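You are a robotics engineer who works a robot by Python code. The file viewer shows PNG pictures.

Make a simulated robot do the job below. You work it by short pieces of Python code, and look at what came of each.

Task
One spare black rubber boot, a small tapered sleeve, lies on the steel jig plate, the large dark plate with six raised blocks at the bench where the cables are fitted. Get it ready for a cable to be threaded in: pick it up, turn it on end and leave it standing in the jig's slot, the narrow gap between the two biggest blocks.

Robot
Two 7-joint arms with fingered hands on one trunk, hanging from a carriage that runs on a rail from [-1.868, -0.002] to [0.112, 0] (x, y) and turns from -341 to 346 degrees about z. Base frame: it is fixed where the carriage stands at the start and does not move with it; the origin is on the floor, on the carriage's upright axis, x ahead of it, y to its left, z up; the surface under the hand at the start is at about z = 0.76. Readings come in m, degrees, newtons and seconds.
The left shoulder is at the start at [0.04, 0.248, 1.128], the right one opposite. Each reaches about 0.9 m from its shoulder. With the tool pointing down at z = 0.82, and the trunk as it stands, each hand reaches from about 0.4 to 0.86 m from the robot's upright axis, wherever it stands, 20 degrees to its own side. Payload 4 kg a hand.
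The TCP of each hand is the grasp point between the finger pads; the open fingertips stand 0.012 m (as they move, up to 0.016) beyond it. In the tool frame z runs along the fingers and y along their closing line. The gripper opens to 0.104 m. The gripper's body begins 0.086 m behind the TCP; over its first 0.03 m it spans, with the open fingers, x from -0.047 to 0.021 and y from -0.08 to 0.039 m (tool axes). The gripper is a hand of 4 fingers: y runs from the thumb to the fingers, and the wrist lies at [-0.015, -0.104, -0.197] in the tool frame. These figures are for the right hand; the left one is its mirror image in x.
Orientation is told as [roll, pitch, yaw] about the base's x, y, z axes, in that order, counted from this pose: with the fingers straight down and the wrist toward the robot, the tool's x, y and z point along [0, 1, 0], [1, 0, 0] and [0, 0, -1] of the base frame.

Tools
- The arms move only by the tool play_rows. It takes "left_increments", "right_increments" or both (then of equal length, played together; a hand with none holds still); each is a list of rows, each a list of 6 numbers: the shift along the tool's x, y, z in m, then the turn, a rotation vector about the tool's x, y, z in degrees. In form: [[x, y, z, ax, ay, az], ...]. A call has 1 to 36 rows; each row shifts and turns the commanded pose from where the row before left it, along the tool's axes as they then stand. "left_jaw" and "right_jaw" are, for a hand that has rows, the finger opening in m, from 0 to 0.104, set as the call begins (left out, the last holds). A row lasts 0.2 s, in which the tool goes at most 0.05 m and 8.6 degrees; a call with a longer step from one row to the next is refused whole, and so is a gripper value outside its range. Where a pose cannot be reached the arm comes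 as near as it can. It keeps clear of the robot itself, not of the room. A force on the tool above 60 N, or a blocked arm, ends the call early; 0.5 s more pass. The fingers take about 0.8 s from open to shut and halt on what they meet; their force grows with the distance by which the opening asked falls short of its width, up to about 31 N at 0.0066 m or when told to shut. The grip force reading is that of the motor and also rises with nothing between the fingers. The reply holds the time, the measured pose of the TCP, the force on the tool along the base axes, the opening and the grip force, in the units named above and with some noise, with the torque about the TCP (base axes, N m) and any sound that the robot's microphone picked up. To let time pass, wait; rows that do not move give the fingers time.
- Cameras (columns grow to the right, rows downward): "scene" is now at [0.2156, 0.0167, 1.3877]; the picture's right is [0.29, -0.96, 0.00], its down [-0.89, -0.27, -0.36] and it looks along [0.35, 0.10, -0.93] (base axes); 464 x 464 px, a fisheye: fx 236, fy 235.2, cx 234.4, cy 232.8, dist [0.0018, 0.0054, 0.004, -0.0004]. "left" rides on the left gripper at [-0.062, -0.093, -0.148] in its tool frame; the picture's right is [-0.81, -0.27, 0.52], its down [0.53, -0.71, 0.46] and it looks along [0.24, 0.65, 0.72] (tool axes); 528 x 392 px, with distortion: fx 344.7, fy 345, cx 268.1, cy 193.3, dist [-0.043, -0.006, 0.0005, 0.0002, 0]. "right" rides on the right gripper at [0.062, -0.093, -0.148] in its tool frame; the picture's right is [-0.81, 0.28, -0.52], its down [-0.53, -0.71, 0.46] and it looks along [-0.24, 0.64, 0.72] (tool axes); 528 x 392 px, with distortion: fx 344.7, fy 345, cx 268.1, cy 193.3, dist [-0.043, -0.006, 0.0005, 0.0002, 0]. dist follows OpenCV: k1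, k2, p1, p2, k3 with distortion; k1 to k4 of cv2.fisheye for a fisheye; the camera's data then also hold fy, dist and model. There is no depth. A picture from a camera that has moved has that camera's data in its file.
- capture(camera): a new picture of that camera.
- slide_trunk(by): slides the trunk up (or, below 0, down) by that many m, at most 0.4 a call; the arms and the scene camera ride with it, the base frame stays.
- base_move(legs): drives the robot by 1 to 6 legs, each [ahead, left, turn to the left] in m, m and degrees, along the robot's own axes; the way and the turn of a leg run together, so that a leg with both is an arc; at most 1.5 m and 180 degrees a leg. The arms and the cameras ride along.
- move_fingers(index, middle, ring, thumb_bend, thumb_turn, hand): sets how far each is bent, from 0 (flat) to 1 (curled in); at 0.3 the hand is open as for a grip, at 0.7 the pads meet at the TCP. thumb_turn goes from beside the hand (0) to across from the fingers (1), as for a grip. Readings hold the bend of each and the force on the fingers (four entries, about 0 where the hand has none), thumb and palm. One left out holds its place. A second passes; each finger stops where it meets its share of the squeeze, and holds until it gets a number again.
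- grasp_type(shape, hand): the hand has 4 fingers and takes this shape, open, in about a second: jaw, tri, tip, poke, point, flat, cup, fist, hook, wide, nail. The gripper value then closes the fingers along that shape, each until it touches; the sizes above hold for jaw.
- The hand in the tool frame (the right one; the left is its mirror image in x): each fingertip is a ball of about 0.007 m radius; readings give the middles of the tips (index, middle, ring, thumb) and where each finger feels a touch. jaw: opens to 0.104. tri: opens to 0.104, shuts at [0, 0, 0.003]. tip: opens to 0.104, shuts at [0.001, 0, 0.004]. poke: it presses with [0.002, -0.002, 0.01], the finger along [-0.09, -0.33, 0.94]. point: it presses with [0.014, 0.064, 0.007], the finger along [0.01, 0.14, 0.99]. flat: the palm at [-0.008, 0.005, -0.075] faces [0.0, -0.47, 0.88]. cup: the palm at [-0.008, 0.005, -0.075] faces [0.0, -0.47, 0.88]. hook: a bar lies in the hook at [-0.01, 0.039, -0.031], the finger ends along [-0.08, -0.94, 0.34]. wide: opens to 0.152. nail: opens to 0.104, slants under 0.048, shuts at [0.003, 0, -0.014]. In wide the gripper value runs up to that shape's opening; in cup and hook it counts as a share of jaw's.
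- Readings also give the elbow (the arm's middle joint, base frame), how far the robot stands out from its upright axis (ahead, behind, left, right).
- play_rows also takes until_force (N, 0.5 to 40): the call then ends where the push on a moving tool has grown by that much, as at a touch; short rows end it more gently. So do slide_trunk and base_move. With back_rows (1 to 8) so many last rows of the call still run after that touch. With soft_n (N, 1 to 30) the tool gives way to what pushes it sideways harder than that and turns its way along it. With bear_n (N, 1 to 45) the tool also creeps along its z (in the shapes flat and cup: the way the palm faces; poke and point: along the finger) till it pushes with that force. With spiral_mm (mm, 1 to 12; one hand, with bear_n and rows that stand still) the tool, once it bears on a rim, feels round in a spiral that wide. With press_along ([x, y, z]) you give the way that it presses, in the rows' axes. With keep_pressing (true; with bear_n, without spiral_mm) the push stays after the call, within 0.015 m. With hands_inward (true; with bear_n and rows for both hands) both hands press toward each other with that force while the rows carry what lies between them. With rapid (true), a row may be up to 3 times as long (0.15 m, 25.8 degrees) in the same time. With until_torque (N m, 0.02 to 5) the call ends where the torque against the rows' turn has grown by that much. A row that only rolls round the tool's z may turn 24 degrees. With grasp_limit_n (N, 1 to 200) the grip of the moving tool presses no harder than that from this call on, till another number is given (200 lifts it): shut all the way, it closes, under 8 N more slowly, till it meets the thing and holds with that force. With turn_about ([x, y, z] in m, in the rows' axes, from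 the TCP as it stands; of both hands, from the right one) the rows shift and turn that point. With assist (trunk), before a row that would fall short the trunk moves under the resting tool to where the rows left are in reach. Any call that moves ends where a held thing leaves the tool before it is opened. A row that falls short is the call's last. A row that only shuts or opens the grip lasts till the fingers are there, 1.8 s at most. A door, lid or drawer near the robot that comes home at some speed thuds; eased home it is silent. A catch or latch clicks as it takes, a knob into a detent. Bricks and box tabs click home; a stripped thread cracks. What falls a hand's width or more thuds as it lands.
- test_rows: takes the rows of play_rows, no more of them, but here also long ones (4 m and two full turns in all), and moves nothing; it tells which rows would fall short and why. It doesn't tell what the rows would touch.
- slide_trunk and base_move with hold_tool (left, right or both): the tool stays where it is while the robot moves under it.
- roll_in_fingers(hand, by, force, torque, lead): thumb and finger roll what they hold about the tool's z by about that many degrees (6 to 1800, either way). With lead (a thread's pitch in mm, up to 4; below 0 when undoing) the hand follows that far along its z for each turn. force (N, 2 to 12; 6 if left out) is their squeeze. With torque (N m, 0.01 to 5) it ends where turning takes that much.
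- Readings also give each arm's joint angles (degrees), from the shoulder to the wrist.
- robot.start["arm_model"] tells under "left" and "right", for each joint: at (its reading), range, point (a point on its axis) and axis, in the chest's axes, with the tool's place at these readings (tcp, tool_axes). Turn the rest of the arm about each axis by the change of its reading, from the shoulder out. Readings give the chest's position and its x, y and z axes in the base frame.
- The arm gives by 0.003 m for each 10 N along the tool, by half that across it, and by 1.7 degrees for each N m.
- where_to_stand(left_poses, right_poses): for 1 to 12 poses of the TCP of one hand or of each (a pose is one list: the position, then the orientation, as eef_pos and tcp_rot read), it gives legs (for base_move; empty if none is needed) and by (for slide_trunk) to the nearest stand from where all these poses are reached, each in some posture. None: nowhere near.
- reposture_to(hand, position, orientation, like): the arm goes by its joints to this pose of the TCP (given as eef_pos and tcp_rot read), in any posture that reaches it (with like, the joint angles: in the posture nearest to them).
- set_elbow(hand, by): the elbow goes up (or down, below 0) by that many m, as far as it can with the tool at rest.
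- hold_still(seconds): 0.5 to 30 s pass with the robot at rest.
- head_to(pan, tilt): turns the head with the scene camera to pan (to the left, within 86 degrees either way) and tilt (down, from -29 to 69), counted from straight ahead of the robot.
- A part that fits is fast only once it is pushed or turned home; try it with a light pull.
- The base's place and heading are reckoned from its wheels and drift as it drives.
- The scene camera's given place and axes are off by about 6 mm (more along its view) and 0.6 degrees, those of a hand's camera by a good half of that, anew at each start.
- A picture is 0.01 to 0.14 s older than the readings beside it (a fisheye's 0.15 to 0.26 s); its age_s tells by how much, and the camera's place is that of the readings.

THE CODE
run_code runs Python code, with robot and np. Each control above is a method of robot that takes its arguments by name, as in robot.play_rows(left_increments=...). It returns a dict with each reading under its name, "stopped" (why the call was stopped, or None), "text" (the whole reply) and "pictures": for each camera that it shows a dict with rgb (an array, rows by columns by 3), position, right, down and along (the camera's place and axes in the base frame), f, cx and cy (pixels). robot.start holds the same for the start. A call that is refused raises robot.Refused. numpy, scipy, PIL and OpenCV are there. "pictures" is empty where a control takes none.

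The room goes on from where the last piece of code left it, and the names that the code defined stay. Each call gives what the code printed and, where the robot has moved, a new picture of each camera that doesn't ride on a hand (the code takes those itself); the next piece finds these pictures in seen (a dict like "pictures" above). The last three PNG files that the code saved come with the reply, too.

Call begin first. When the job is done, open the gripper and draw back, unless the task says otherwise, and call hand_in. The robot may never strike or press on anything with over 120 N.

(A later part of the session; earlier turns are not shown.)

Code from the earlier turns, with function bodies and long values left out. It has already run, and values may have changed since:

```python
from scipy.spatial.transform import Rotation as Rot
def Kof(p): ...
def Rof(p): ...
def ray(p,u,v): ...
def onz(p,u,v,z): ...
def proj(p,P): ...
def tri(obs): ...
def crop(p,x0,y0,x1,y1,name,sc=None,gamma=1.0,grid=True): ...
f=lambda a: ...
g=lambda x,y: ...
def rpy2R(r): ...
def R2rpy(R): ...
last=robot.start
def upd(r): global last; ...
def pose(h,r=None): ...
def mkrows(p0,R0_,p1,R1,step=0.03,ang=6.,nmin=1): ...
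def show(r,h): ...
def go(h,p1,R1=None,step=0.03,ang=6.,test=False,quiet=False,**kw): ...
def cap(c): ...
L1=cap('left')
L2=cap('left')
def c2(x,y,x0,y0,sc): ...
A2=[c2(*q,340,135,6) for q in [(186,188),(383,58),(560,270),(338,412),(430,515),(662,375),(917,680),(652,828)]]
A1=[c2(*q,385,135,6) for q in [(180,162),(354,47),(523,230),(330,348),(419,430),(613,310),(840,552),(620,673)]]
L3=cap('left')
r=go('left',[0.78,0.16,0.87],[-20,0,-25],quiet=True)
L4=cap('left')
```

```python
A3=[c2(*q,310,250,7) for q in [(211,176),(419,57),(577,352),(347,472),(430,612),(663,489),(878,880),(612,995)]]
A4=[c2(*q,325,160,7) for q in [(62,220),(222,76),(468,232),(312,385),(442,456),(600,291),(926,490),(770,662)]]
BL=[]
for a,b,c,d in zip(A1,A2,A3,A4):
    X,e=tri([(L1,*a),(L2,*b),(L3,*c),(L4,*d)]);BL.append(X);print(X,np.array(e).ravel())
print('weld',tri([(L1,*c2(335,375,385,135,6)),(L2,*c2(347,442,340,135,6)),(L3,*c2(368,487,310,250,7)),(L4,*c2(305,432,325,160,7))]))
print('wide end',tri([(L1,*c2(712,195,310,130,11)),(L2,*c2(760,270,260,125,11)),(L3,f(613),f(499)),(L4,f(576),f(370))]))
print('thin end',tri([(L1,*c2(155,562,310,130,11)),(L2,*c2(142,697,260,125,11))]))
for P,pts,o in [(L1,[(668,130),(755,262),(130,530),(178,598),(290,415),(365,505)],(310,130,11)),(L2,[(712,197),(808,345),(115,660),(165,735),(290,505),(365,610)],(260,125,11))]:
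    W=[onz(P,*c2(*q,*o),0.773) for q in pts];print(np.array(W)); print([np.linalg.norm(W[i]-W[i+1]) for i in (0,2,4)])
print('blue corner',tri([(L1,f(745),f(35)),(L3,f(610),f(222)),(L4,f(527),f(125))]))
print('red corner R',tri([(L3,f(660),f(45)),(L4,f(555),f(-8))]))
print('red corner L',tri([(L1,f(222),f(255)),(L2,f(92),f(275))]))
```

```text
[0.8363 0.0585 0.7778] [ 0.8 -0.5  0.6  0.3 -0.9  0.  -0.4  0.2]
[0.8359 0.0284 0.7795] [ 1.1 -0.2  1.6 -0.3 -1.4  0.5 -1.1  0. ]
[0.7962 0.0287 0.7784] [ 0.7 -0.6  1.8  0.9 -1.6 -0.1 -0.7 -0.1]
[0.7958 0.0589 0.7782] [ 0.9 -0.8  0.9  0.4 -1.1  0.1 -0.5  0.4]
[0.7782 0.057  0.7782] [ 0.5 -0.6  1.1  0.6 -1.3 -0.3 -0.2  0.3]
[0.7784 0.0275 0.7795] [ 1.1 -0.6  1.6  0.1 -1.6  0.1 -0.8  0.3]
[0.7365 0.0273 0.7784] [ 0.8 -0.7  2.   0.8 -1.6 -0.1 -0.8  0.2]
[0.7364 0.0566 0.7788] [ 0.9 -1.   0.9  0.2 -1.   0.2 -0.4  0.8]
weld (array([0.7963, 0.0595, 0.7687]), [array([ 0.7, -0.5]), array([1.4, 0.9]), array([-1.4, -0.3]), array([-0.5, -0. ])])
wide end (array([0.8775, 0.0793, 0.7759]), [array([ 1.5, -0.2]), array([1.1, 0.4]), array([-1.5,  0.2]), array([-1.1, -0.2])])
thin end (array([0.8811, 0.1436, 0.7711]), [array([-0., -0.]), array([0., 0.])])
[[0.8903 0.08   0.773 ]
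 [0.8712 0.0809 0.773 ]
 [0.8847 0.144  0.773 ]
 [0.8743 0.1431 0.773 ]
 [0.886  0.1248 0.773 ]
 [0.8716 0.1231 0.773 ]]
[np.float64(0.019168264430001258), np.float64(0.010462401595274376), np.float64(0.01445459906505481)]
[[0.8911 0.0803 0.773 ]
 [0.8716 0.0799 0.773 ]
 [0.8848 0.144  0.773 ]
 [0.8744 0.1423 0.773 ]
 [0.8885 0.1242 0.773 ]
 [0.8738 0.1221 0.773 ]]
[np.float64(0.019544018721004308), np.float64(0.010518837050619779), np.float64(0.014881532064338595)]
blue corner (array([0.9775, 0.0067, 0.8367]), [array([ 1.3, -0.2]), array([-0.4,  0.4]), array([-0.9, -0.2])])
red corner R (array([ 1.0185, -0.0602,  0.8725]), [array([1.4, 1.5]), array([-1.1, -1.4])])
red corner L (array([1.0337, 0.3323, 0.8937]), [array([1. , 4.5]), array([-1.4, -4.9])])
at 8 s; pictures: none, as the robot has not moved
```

```python
from scipy.optimize import least_squares
AM=robot.start['arm_model']
def fk(h,q,chest=None,CA=None):
    m=AM[h];T=np.eye(4);pts=[]
    for i in range(7):
        a=np.array(m['axis'][i],float);a/=np.linalg.norm(a);p=np.array(m['point'][i])
        pts.append(T[:3,:3]@p+T[:3,3])
        Ri=Rot.from_rotvec(a*np.radians(q[i]-m['at'][i])).as_matrix();Ti=np.eye(4);Ti[:3,:3]=Ri;Ti[:3,3]=p-Ri@p;T=T@Ti
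    p=T[:3,:3]@np.array(m['tcp'])+T[:3,3];R=T[:3,:3]@np.array(m['tool_axes']).T
    if chest is not None:
        return chest+CA@p,CA@R,chest+np.array(pts)@CA.T
    return p,R,np.array(pts)
def Rz(d): return Rot.from_euler('z',d,degrees=True).as_matrix()
def ik(h,p,R,chest,hd,q0,w=0.002):
    rg=np.array(AM[h]['range']);q0=np.clip(q0,rg[:,0]+1,rg[:,1]-1)
    def res(q):
        a,b,_=fk(h,q,chest,Rz(hd))
        return np.r_[(a-p)*100,Rot.from_matrix(b.T@R).as_rotvec()*30,w*20*((q-rg.mean(1))/(rg[:,1]-rg[:,0])*2)**3,w*0.05*(q-q0)]
    s=least_squares(res,q0,bounds=(rg[:,0],rg[:,1]))
    return s.x,np.linalg.norm(s.fun[:6]),np.min(np.minimum(s.x-rg[:,0],rg[:,1]-s.x)),fk(h,s.x,chest,Rz(hd))[2]
def Rplace(al,psi):
    hh=np.array([np.cos(np.radians(psi)),np.sin(np.radians(psi)),0]);zz=np.array([0,0,1.]);s,c=np.sin(np.radians(al)),np.cos(np.radians(al))
    z=hh*c-zz*s;x=hh*s+zz*c;return np.array([x,np.cross(z,x),z]).T
al=42
Ppick=np.array([0.881,0.117,0.775]);Rpick=rpy2R([-al,0,0]);Pplace=np.array([0.787,0.043,0.807])
print(robot.where_to_stand(right_poses=[list(Ppick)+[-al,0,0],list(Pplace)+list(R2rpy(Rplace(al,-15)))])['text'])
q0=np.array(last['right_joint angles'])
for hd in [40,55,70,85]:
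  for cz in [1.128,1.25]:
    ch=np.array([0.105,0,cz])
    q,e,m,pts=ik('right',Ppick,Rpick,ch,hd,q0);print(hd,cz,'pick',q.round(),round(e,3),round(m),pts[3])
    for psi in [0,-25]:
        q2,e,m,pts=ik('right',Pplace,Rplace(al,psi),ch,hd,q);print('     place',psi,q2.round(),round(e,3),round(m),pts[3])
```

```text
legs: [[0.0, 0.0, 60.0]]
by: -0.2
40 1.128 pick [  81.   19. -114.   39. -126.   84. -121.] 0.0 31 [ 0.5832 -0.0251  1.0655]
     place 0 [  95.   40. -128.   96. -124.  103.   29.] 0.0 12 [ 0.6204 -0.1418  1.1299]
     place -25 [  93.   29. -129.   75. -101.  107.   37.] 0.0 8 [ 0.6095 -0.078   1.1247]
40 1.25 pick [  64.    5. -107.   10. -134.   69. -124.] 2.03 8 [0.5186 0.0208 1.1017]
     place 0 [  55.   -3.  -97.    2. -148.   84.    3.] 9.645 0 [0.4673 0.0406 1.0641]
     place -25 [  59.   -2. -105.    2. -127.   96.   11.] 3.92 0 [0.48   0.0423 1.0788]
55 1.128 pick [  84.   49. -114.   67. -130.   90. -111.] 0.0 25 [ 0.6497 -0.05    1.0913]
     place 0 [  87.   68. -119.  109. -133.  110.   30.] 0.0 5 [ 0.6531 -0.1565  1.1059]
     place -25 [  94.   55. -128.   92. -106.  111.   44.] 0.0 4 [ 0.6565 -0.0871  1.1249]
55 1.25 pick [  68.   37. -112.   45. -130.   78. -109.] 0.0 34 [ 0.6169 -0.0008  1.1367]
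     place 0 [  71.   57. -118.   93. -136.   99.   37.] 0.0 16 [ 0.6475 -0.108   1.1708]
     place -25 [  73.   47. -119.   75. -112.  102.   44.] 0.0 13 [ 0.641  -0.0514  1.1668]
70 1.128 pick [  72.   77.  -99.   83. -136.   94. -108.] 0.0 21 [ 0.6756 -0.0602  1.0913]
     place 0 [ -37.  117.  -13.  120. -117.   89.   48.] 0.0 24 [ 0.6642 -0.0455  1.2214]
     place -25 [  89.   83. -121.  104. -114.  115.   46.] 0.0 0 [ 0.6737 -0.0972  1.1115]
70 1.25 pick [  61.   64. -104.   65. -133.   81. -101.] 0.0 31 [ 0.6628 -0.0043  1.1617]
     place 0 [  47.   79.  -97.  103. -140.   99.   41.] 0.0 16 [ 0.668  -0.0922  1.1842]
     place -25 [  60.   71. -106.   88. -116.  102.   49.] 0.0 13 [ 0.6696 -0.0454  1.177 ]
85 1.128 pick [ -12.  107.  -41.   92. -117.   75.  -93.] 0.0 40 [0.6743 0.0284 1.1965]
     place 0 [  -9.  119.  -57.  126. -120.   77.   55.] 0.0 18 [0.6534 0.0314 1.2603]
     place -25 [-15. 116. -45. 112. -93.  82.  53.] 0.0 31 [0.66   0.0457 1.242 ]
85 1.25 pick [  31.   84.  -81.   76. -130.   76.  -94.] 0.0 34 [0.6773 0.0275 1.197 ]
     place 0 [  -3.   94.  -63.  109. -132.   85.   55.] 0.0 30 [0.6814 0.0037 1.2461]
     place -25 [  12.   89.  -68.   96. -111.   91.   54.] 0.0 24 [0.6803 0.0077 1.2211]
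at 8 s; pictures: scene
```

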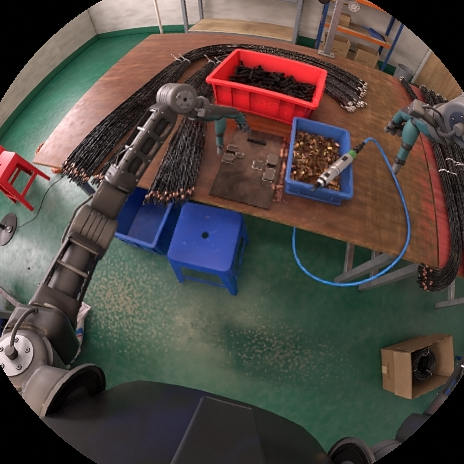

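```python
r=go('left',[0.64,0.345,1.0],[0,0,0],quiet=True)
z6=[[0]*6]*5
ims=[]
for sh in ['tip','nail','tri']:
    r=upd(robot.grasp_type(shape=sh,hand='right'));print(sh,r['right_fingertips'],r['right_bend'])
    for w in [0.03,0.012]:
        r=upd(robot.play_rows(right_increments=z6,right_jaw=w));print('  ',w,r['right_gripper_width'],r['right_fingertips'],r['right_bend'])
    crop(cap('right'),130,100,430,392,sh+'.png',sc=3)
```

```text
tip [[-0.0003, 0.0581, 0.0009], [-0.0101, -0.0032, -0.042], [-0.0261, -0.0074, -0.0515], [-0.0002, -0.0597, 0.0011]] [0.31, 0.9, 0.93, 0.3, 0.97]
   0.03 0.0275 [[0.0005, 0.0211, 0.0043], [-0.0088, -0.0044, -0.0468], [-0.0248, -0.0073, -0.0554], [-0.0007, -0.0222, 0.0031]] [0.58, 0.93, 0.95, 0.59, 1.0]
   0.012 0.0113 [[0.0008, 0.0129, 0.0035], [-0.0088, -0.0044, -0.0468], [-0.0248, -0.0073, -0.0554], [-0.0005, -0.0141, 0.0029]] [0.65, 0.93, 0.95, 0.65, 1.0]
nail [[0.0001, 0.0578, 0.0015], [-0.0096, -0.0043, -0.0486], [-0.0248, -0.0073, -0.0554], [-0.0004, -0.0577, 0.0029]] [0.3, 0.93, 0.95, 0.34, 0.98]
   0.03 0.0306 [[0.002, 0.0219, -0.0143], [-0.0092, -0.0038, -0.0462], [-0.0248, -0.0073, -0.0554], [0.0026, -0.023, -0.0149]] [0.7, 0.93, 0.95, 0.5, 1.0]
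   0.012 0.0115 [[0.0031, 0.0127, -0.0135], [-0.0092, -0.0038, -0.0462], [-0.0248, -0.0073, -0.0554], [0.0033, -0.014, -0.015]] [0.73, 0.93, 0.95, 0.5, 1.0]
tri [[0.0072, 0.0561, 0.0031], [-0.0115, 0.0528, 0.0055], [-0.0248, -0.0073, -0.0554], [0.0009, -0.0581, 0.0023]] [0.33, 0.35, 0.95, 0.34, 0.97]
   0.03 0.0304 [[0.009, 0.0219, 0.0036], [-0.0081, 0.022, 0.0037], [-0.0248, -0.0073, -0.0554], [-0.0002, -0.0231, 0.0032]] [0.58, 0.58, 0.95, 0.58, 1.0]
   0.012 0.0121 [[0.0097, 0.0126, 0.0045], [-0.0088, 0.0129, 0.0051], [-0.0251, -0.0063, -0.056], [0.0005, -0.0144, 0.0031]] [0.65, 0.66, 0.95, 0.65, 1.0]
at 25 s; pictures: scene, tip.png, nail.png, tri.png
```

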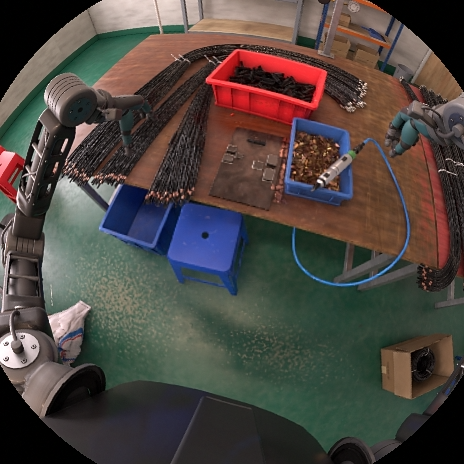

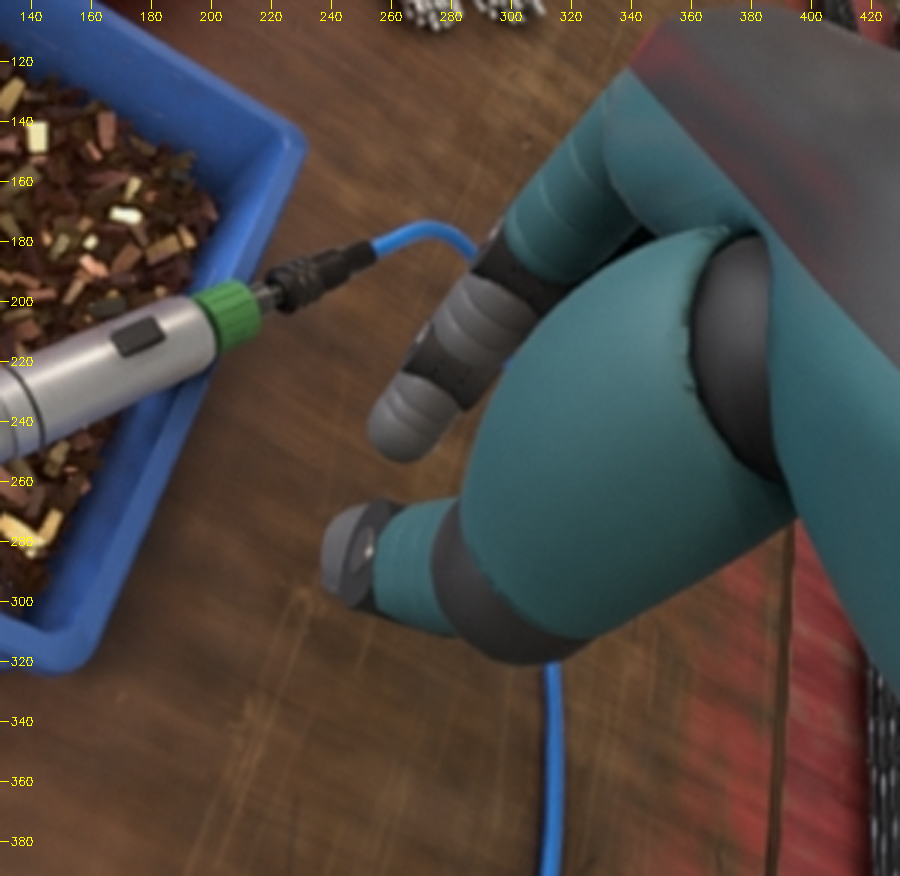

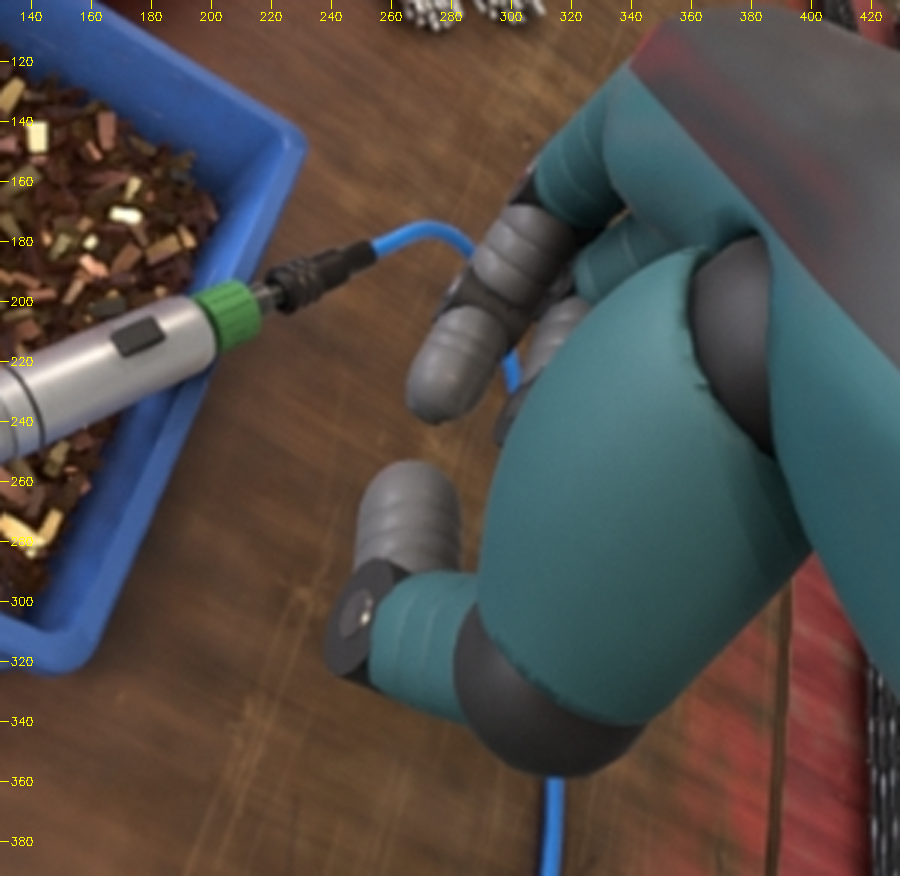

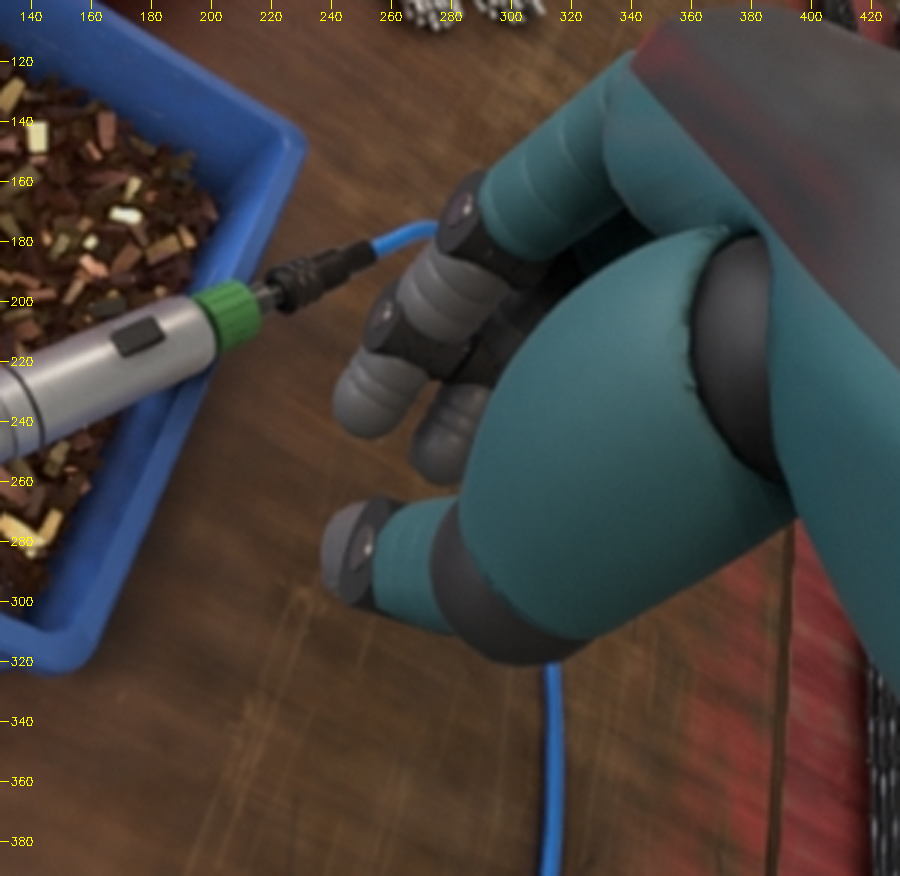

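```python
r=upd(robot.grasp_type(shape='tip',hand='right'))
r=upd(robot.slide_trunk(by=0.11))
r=upd(robot.head_to(pan=75,tilt=40));print(r['text'])
```

```text
clock: 29.7
left_eef_pos: [0.6385, 0.345, 1.109]
left_tcp_rot: [0.3, 0.0, 0.2]
left_ft_force: [-0.5, -0.1, -0.5]
left_ft_torque: [-0.04, -0.01, 0.02]
left_gripper_width: 0.1037
left_finger_force: 0.1
left_shape: jaw
left_bend: [0.3, 0.3, 0.3, 0.3, 0.97]
left_finger forces: [0.0, 0.0, 0.0, 0.0, 0.0, 0.0]
left_fingertips: [[-0.0062, 0.0581, 0.0037], [0.0109, 0.0588, 0.0042], [0.0276, 0.0592, -0.0005], [0.0002, -0.0585, 0.0018]]
left_joint angles: [38.4, 55.5, -14.9, 116.0, 53.4, -94.8, 29.6]
left_elbow: [0.2881, 0.512, 1.1088]
right_eef_pos: [0.7078, -0.2037, 1.1784]
right_tcp_rot: [0.0, 0.1, 0.0]
right_ft_force: [0.4, 1.6, -1.0]
right_ft_torque: [-0.01, 0.0, 0.02]
right_gripper_width: 0.099
right_finger_force: 0.0
right_shape: tip
right_bend: [0.3, 0.93, 0.95, 0.34, 0.97]
right_finger forces: [0.0, 0.1, 0.1, 0.1, 0.1, 0.1]
right_fingertips: [[0.0018, 0.0584, 0.0019], [-0.009, -0.0046, -0.0468], [-0.0251, -0.0063, -0.056], [0.0004, -0.06, 0.0003]]
right_joint angles: [84.2, 45.3, -61.2, 100.7, -118.9, 91.1, -132.5]
right_elbow: [0.393, -0.4597, 1.2284]
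trunk travel left (down, up): [-0.36, 0.403]
robot x, y, heading: [0.1051, 0.0018, 0.1]
stands out: [0.67, 0.094, 0.594, 0.54]
chest position: [0.1046, 0.0002, 1.2383]
chest axes: [[1.0, 0.0, 0.0], [0.0, 1.0, 0.0], [0.0, 0.0, 1.0]]
head pan, tilt: [74.9, 40.0]
at 30 s; pictures: scene
```

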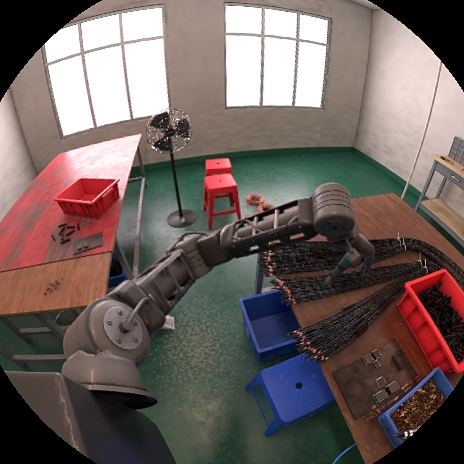

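```python
r=upd(robot.base_move(legs=[[0,0,70]]));print(r['stopped'])
r=upd(robot.head_to(pan=-62,tilt=55));print(r['text'])
```

```text
None
clock: 35.6
left_eef_pos: [-0.0361, 0.6203, 1.1088]
left_tcp_rot: [0.2, 0.0, 70.0]
left_ft_force: [-0.6, 0.2, -0.3]
left_ft_torque: [-0.01, 0.01, -0.02]
left_gripper_width: 0.1037
left_finger_force: 0.0
left_shape: jaw
left_bend: [0.3, 0.3, 0.3, 0.3, 0.97]
left_finger forces: [0.0, 0.0, 0.0, 0.0, 0.0, 0.0]
left_fingertips: [[-0.0062, 0.0581, 0.0037], [0.0109, 0.0588, 0.0042], [0.0276, 0.0592, -0.0005], [0.0002, -0.0585, 0.0018]]
left_joint angles: [38.5, 55.5, -14.9, 116.0, 53.4, -94.8, 29.6]
left_elbow: [-0.3132, 0.346, 1.1072]
right_eef_pos: [0.5033, 0.4973, 1.1795]
right_tcp_rot: [0.0, 0.0, 70.0]
right_ft_force: [0.3, -0.4, -0.6]
right_ft_torque: [0.03, -0.02, 0.01]
right_gripper_width: 0.099
right_finger_force: 0.0
right_shape: tip
right_bend: [0.3, 0.93, 0.95, 0.34, 0.97]
right_finger forces: [0.0, 0.0, 0.0, 0.1, 0.1, 0.1]
right_fingertips: [[0.0018, 0.0584, 0.0019], [-0.009, -0.0046, -0.0468], [-0.0251, -0.0063, -0.056], [0.0004, -0.06, 0.0003]]
right_joint angles: [84.2, 45.2, -61.2, 100.6, -118.9, 91.1, -132.5]
right_elbow: [0.6365, 0.1147, 1.2277]
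trunk travel left (down, up): [-0.36, 0.403]
robot x, y, heading: [0.1025, -0.0032, 69.5]
stands out: [0.67, 0.094, 0.594, 0.54]
chest position: [0.1047, 0.0002, 1.2384]
chest axes: [[0.344, 0.939, 0.0], [-0.939, 0.344, 0.0], [0.0, 0.0, 1.0]]
head pan, tilt: [-61.9, 55.1]
at 36 s; pictures: scene
```

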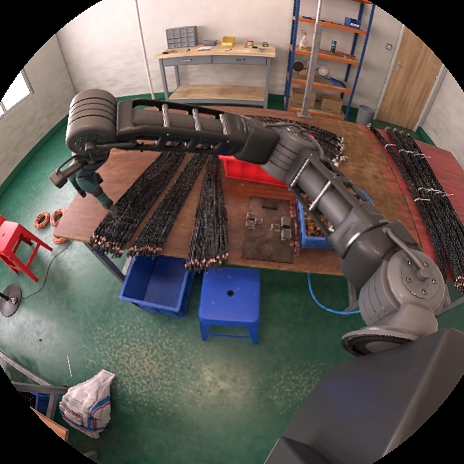

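```python
S2=seen['scene']
t=go('right',[0.78,0.10,0.95],[0,0,0],test=True)
if 'every row' in t['text']:
    r=go('right',[0.78,0.10,0.95],[0,0,0])
    R1=cap('right');crop(R1,0,0,528,392,'a.png',sc=2)
    p0,Ra=pose('right')
    al=45
    Rpick=rpy2R([-al,0,0])
    rows=mkrows(p0,Ra,Ppick,Rpick,0.1,20)+mkrows(Ppick,Rpick,Ppick+[0,0,.1],Rpick,0.1,20)+mkrows(Ppick+[0,0,.1],Rpick,Pplace+[0,0,.08],Rplace(al,-15),0.1,20)+mkrows(Pplace+[0,0,.08],Rplace(al,-15),Pplace,Rplace(al,-15),0.1,20)
    print(robot.test_rows(right_increments=rows)['text'])
```

```text
every row is in reach
right fingertips at the last pose, as now bent (base frame): [[0.837, 0.1, 0.949], [0.775, 0.09, 0.998], [0.772, 0.074, 1.007], [0.719, 0.099, 0.95]]
stopped: None t 40.3
  eef_pos [0.7783, 0.098, 0.9508]
  tcp_rot [0.0, 0.0, 0.2]
  ft_force [-0.1, -0.2, -0.3]
  ft_torque [0.02, 0.0, -0.01]
  gripper_width 0.0989
  finger_force 0.0
  finger forces [0.0, 0.0, 0.0, 0.1, 0.0, 0.0]
  joint angles [57.0, 113.6, -80.7, 126.7, -132.9, 67.3, -78.7]
  elbow [0.6147, -0.2319, 1.293]
every row is in reach
right fingertips at the last pose, as now bent (base frame): [[0.774, -0.013, 0.806], [0.75, 0.058, 0.834], [0.734, 0.065, 0.829], [0.804, 0.101, 0.806]]
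at 40 s; pictures: scene, a.png
```

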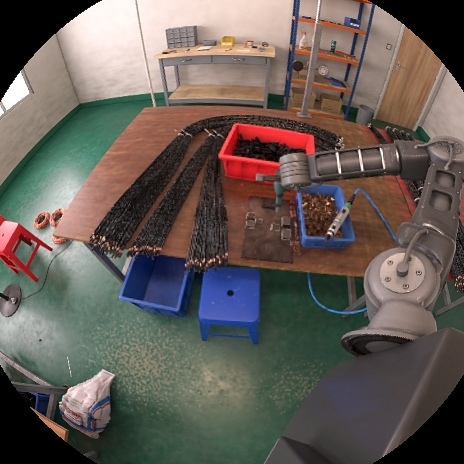

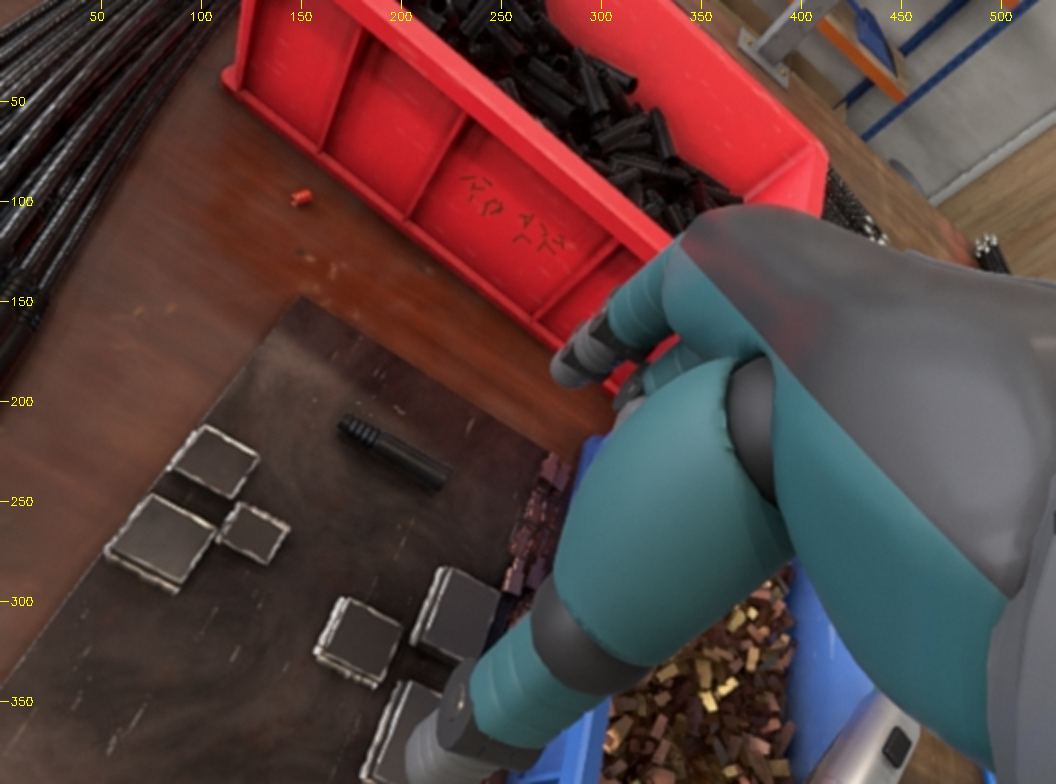

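```python
V={}
def still(h='right',n=3,**kw):
    return upd(robot.play_rows(**{h+'_increments':[[0]*6]*n},**kw))
r=go('right',[0.74,0.06,0.90],[0,0,0],quiet=True,right_jaw=0.03);still()
V[1]=cap('right');crop(V[1],0,0,528,392,'a.png',sc=2)
r=go('right',[0.84,0.07,0.88],[-45,0,0],quiet=True);still();show(last,'right')
V[2]=cap('right');crop(V[2],0,0,528,392,'b.png',sc=2)
```

```text
stopped: None t 45.3
  eef_pos [0.8394, 0.0702, 0.881]
  tcp_rot [-45.2, 0.3, 0.0]
  ft_force [0.0, -0.1, 0.4]
  ft_torque [-0.02, 0.01, 0.0]
  gripper_width 0.0295
  finger_force 0.1
  finger forces [0.0, 0.0, 0.0, 0.1, 0.0, 0.1]
  joint angles [49.2, 83.1, -77.5, 95.3, -140.1, 100.4, -105.6]
  elbow [0.6708, -0.1069, 1.1967]
at 45 s; pictures: scene, a.png, b.png
```

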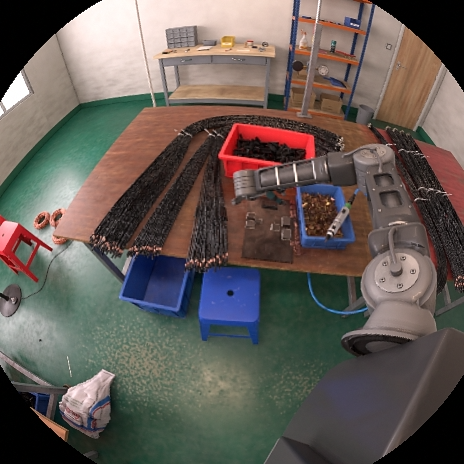

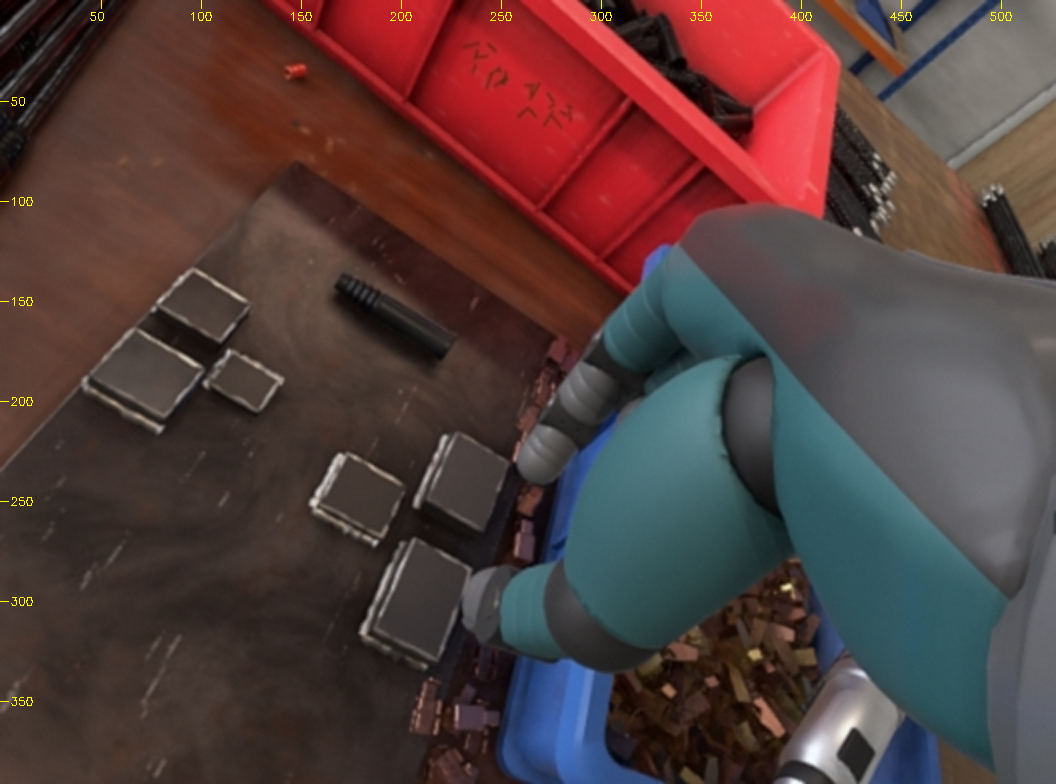

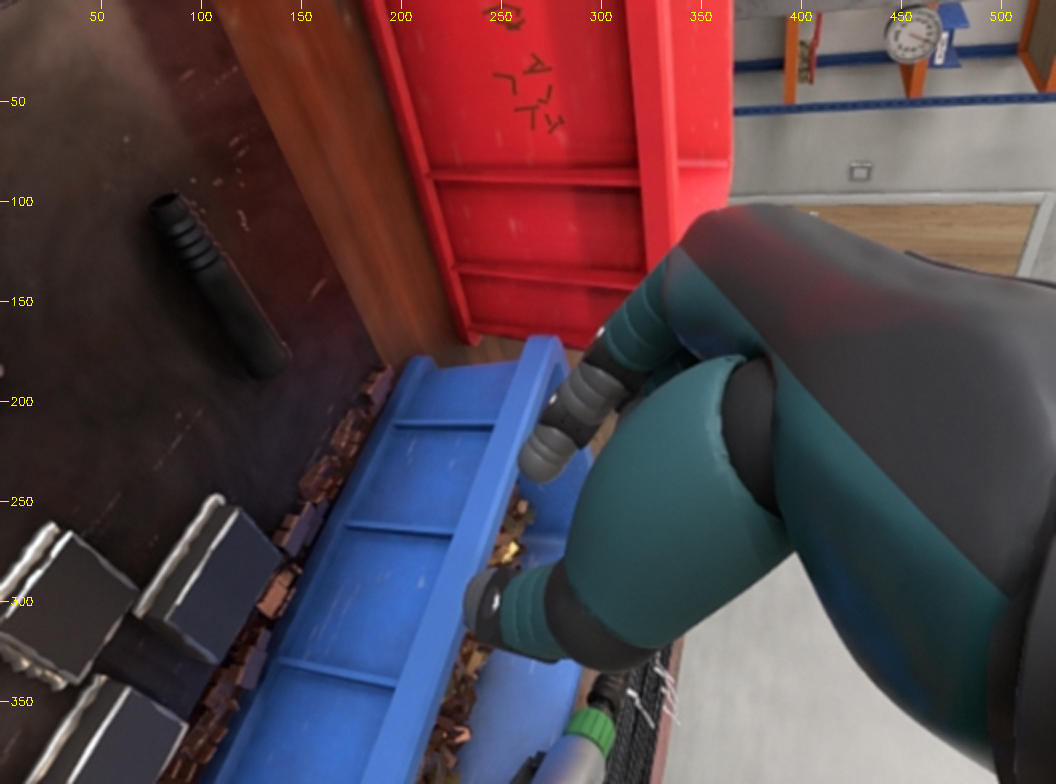

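```python
r=go('right',[0.787,0.05,0.89],Rplace(45,-15),quiet=True);still();show(last,'right')
V[3]=cap('right');crop(V[3],0,0,528,392,'a.png',sc=2)
r=go('right',[0.787,0.05,0.845],Rplace(45,-15),quiet=True,until_force=5);print(r['stopped']);still();show(last,'right')
V[4]=cap('right');crop(V[4],0,0,528,392,'b.png',sc=2)
```

```text
stopped: None t 50.8
  eef_pos [0.7884, 0.0496, 0.8898]
  tcp_rot [45.4, -0.1, -104.9]
  ft_force [-0.9, 0.6, 0.4]
  ft_torque [-0.01, 0.02, 0.02]
  gripper_width 0.0295
  finger_force 0.0
  finger forces [0.1, 0.1, 0.1, 0.1, 0.0, 0.0]
  joint angles [44.2, 84.1, -77.2, 106.3, -125.3, 112.5, 37.8]
  elbow [0.6685, -0.114, 1.1995]
None
stopped: None t 53.8
  eef_pos [0.7878, 0.0496, 0.8451]
  tcp_rot [44.8, 0.1, -104.8]
  ft_force [0.3, 0.4, 0.0]
  ft_torque [0.0, -0.02, 0.01]
  gripper_width 0.0295
  finger_force 0.0
  finger forces [0.0, 0.0, 0.1, 0.0, 0.0, 0.0]
  joint angles [41.4, 79.9, -78.8, 101.2, -126.6, 108.2, 39.2]
  elbow [0.6689, -0.0995, 1.1774]
at 54 s; pictures: scene, a.png, b.png
```

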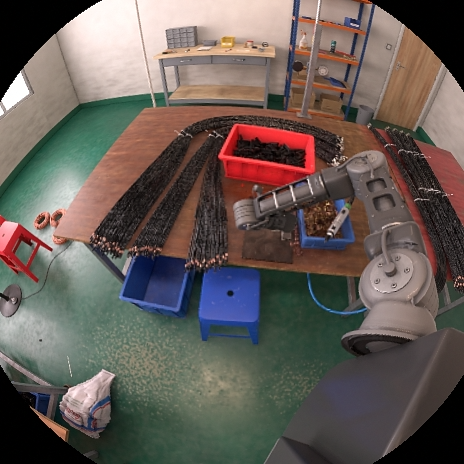

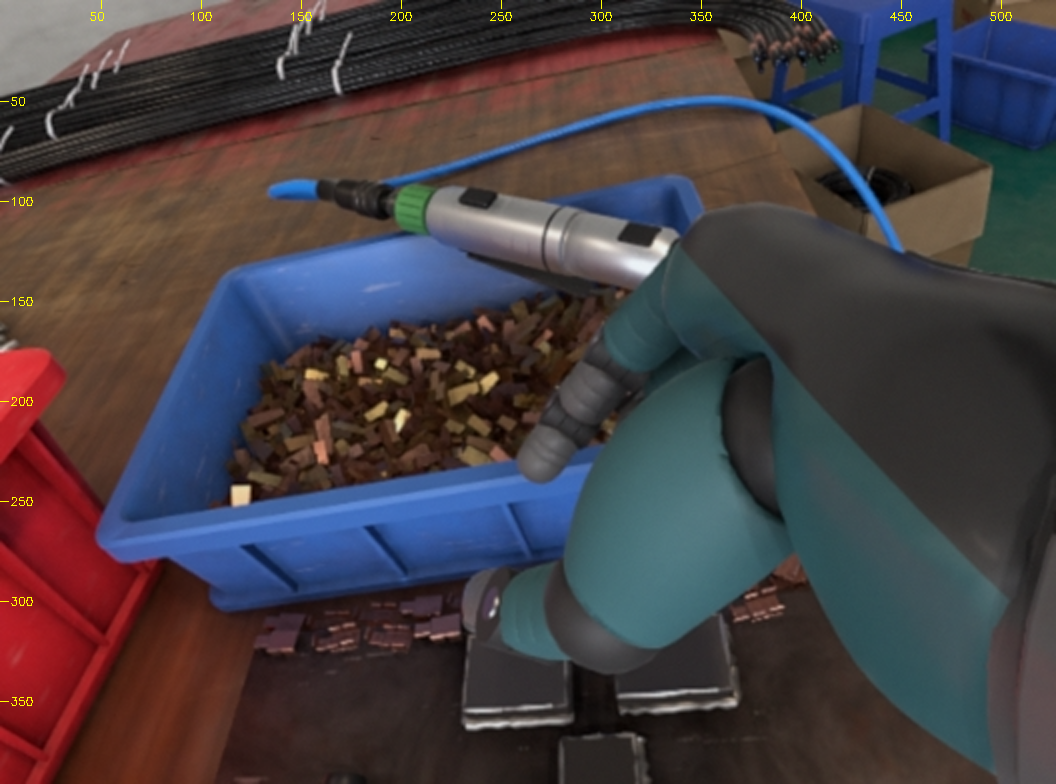

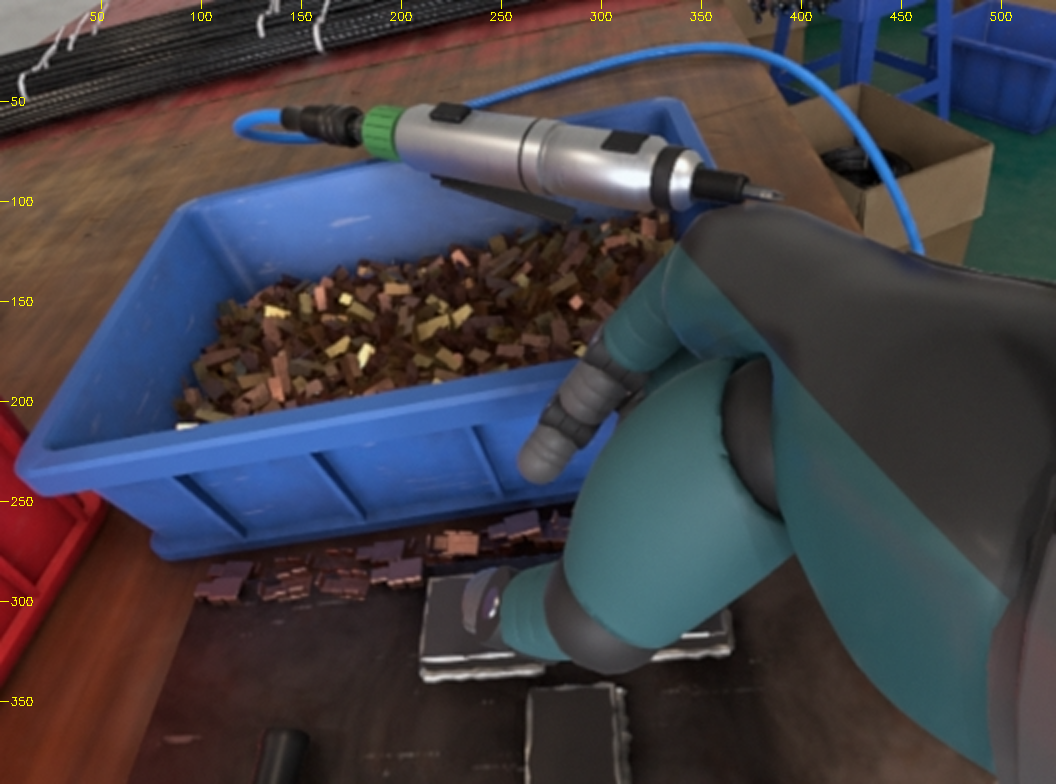

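```python
r=go('right',[0.80,0.08,0.87],Rplace(45,-15),quiet=True)
r=go('right',[0.83,0.10,0.85],Rplace(45,-15),quiet=True);still()
V[5]=cap('right');crop(V[5],0,0,528,392,'c.png',sc=2)
crop(V[1],145,200,275,340,'a.png',sc=7,gamma=0.7)
crop(V[2],0,235,160,392,'b.png',sc=6,gamma=0.7)
```

```text
at 57 s; pictures: scene, c.png, a.png, b.png
```

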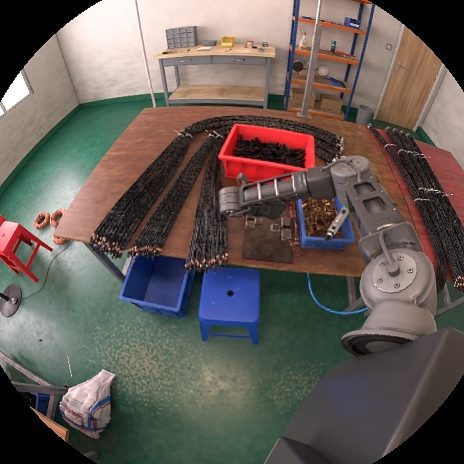

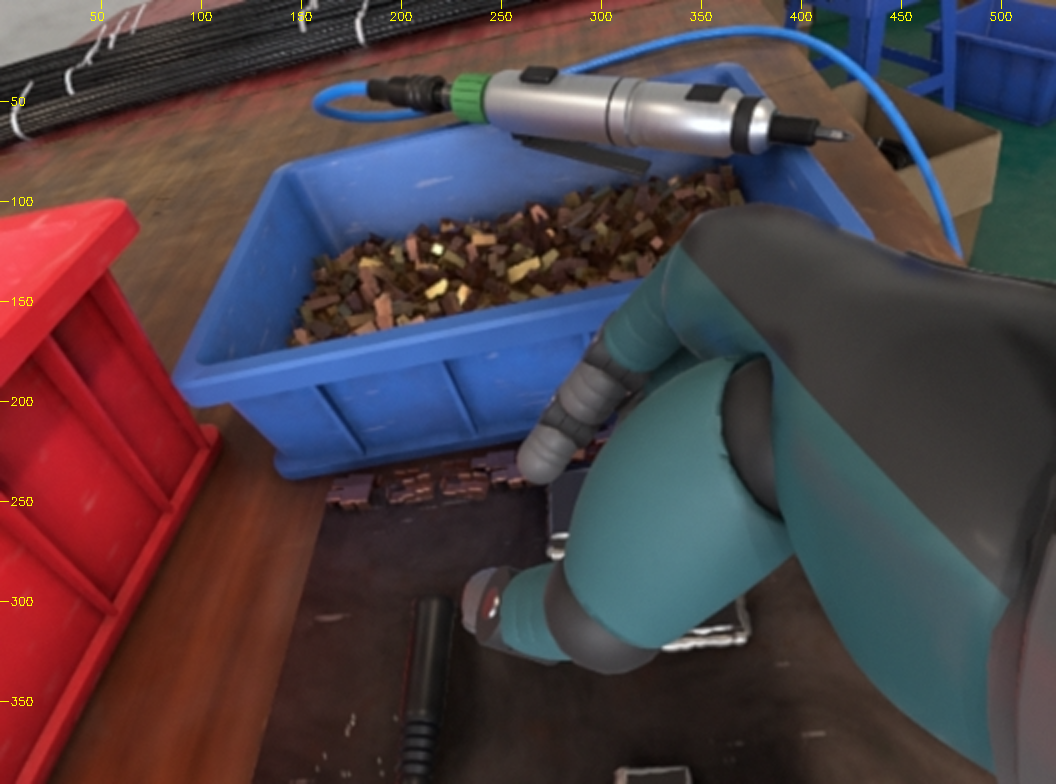

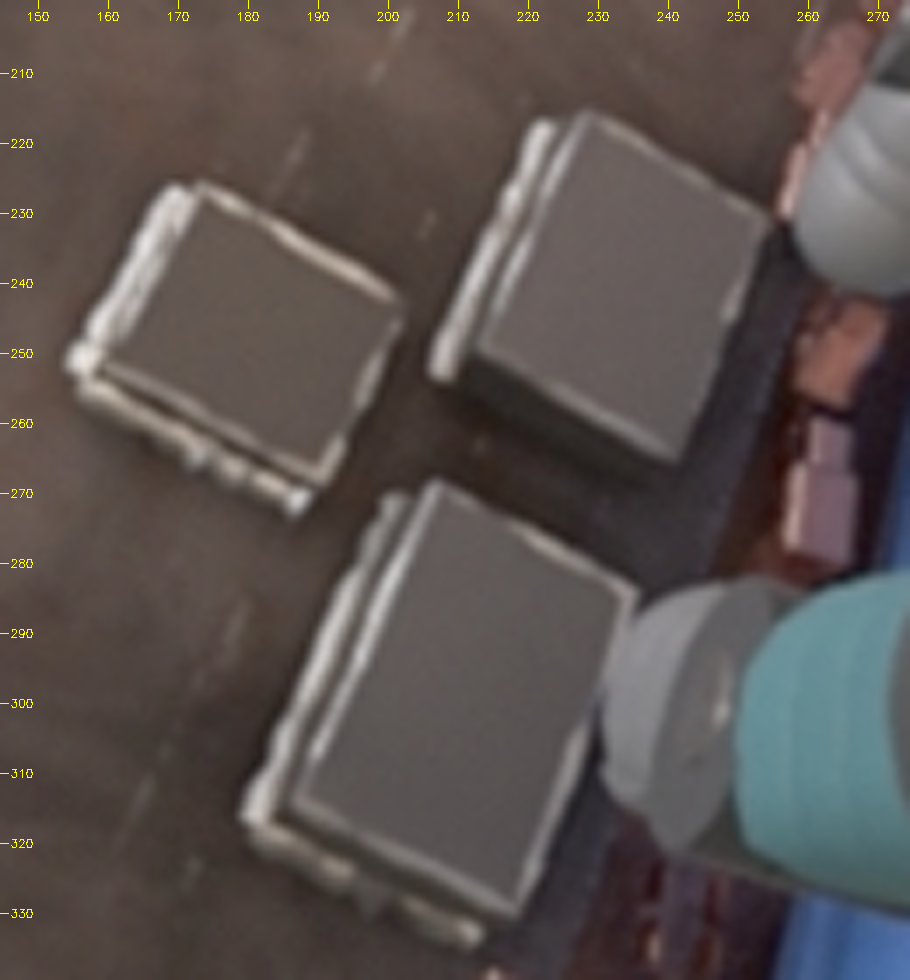

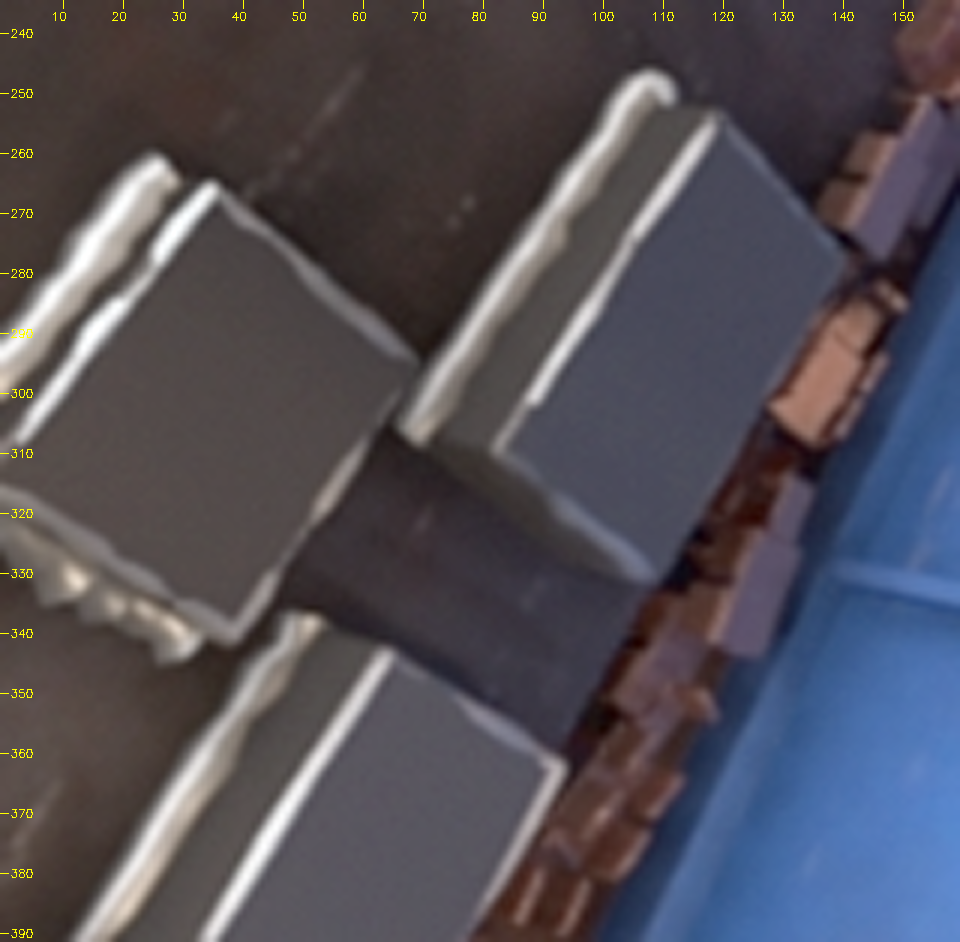

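```python
crop(V[3],220,300,380,392,'a.png',sc=6,gamma=0.7)
crop(V[4],200,280,380,392,'b.png',sc=6,gamma=0.7)
crop(R1,145,275,265,392,'c.png',sc=8,gamma=0.7)
```

```text
at 57 s; pictures: a.png, b.png, c.png
```

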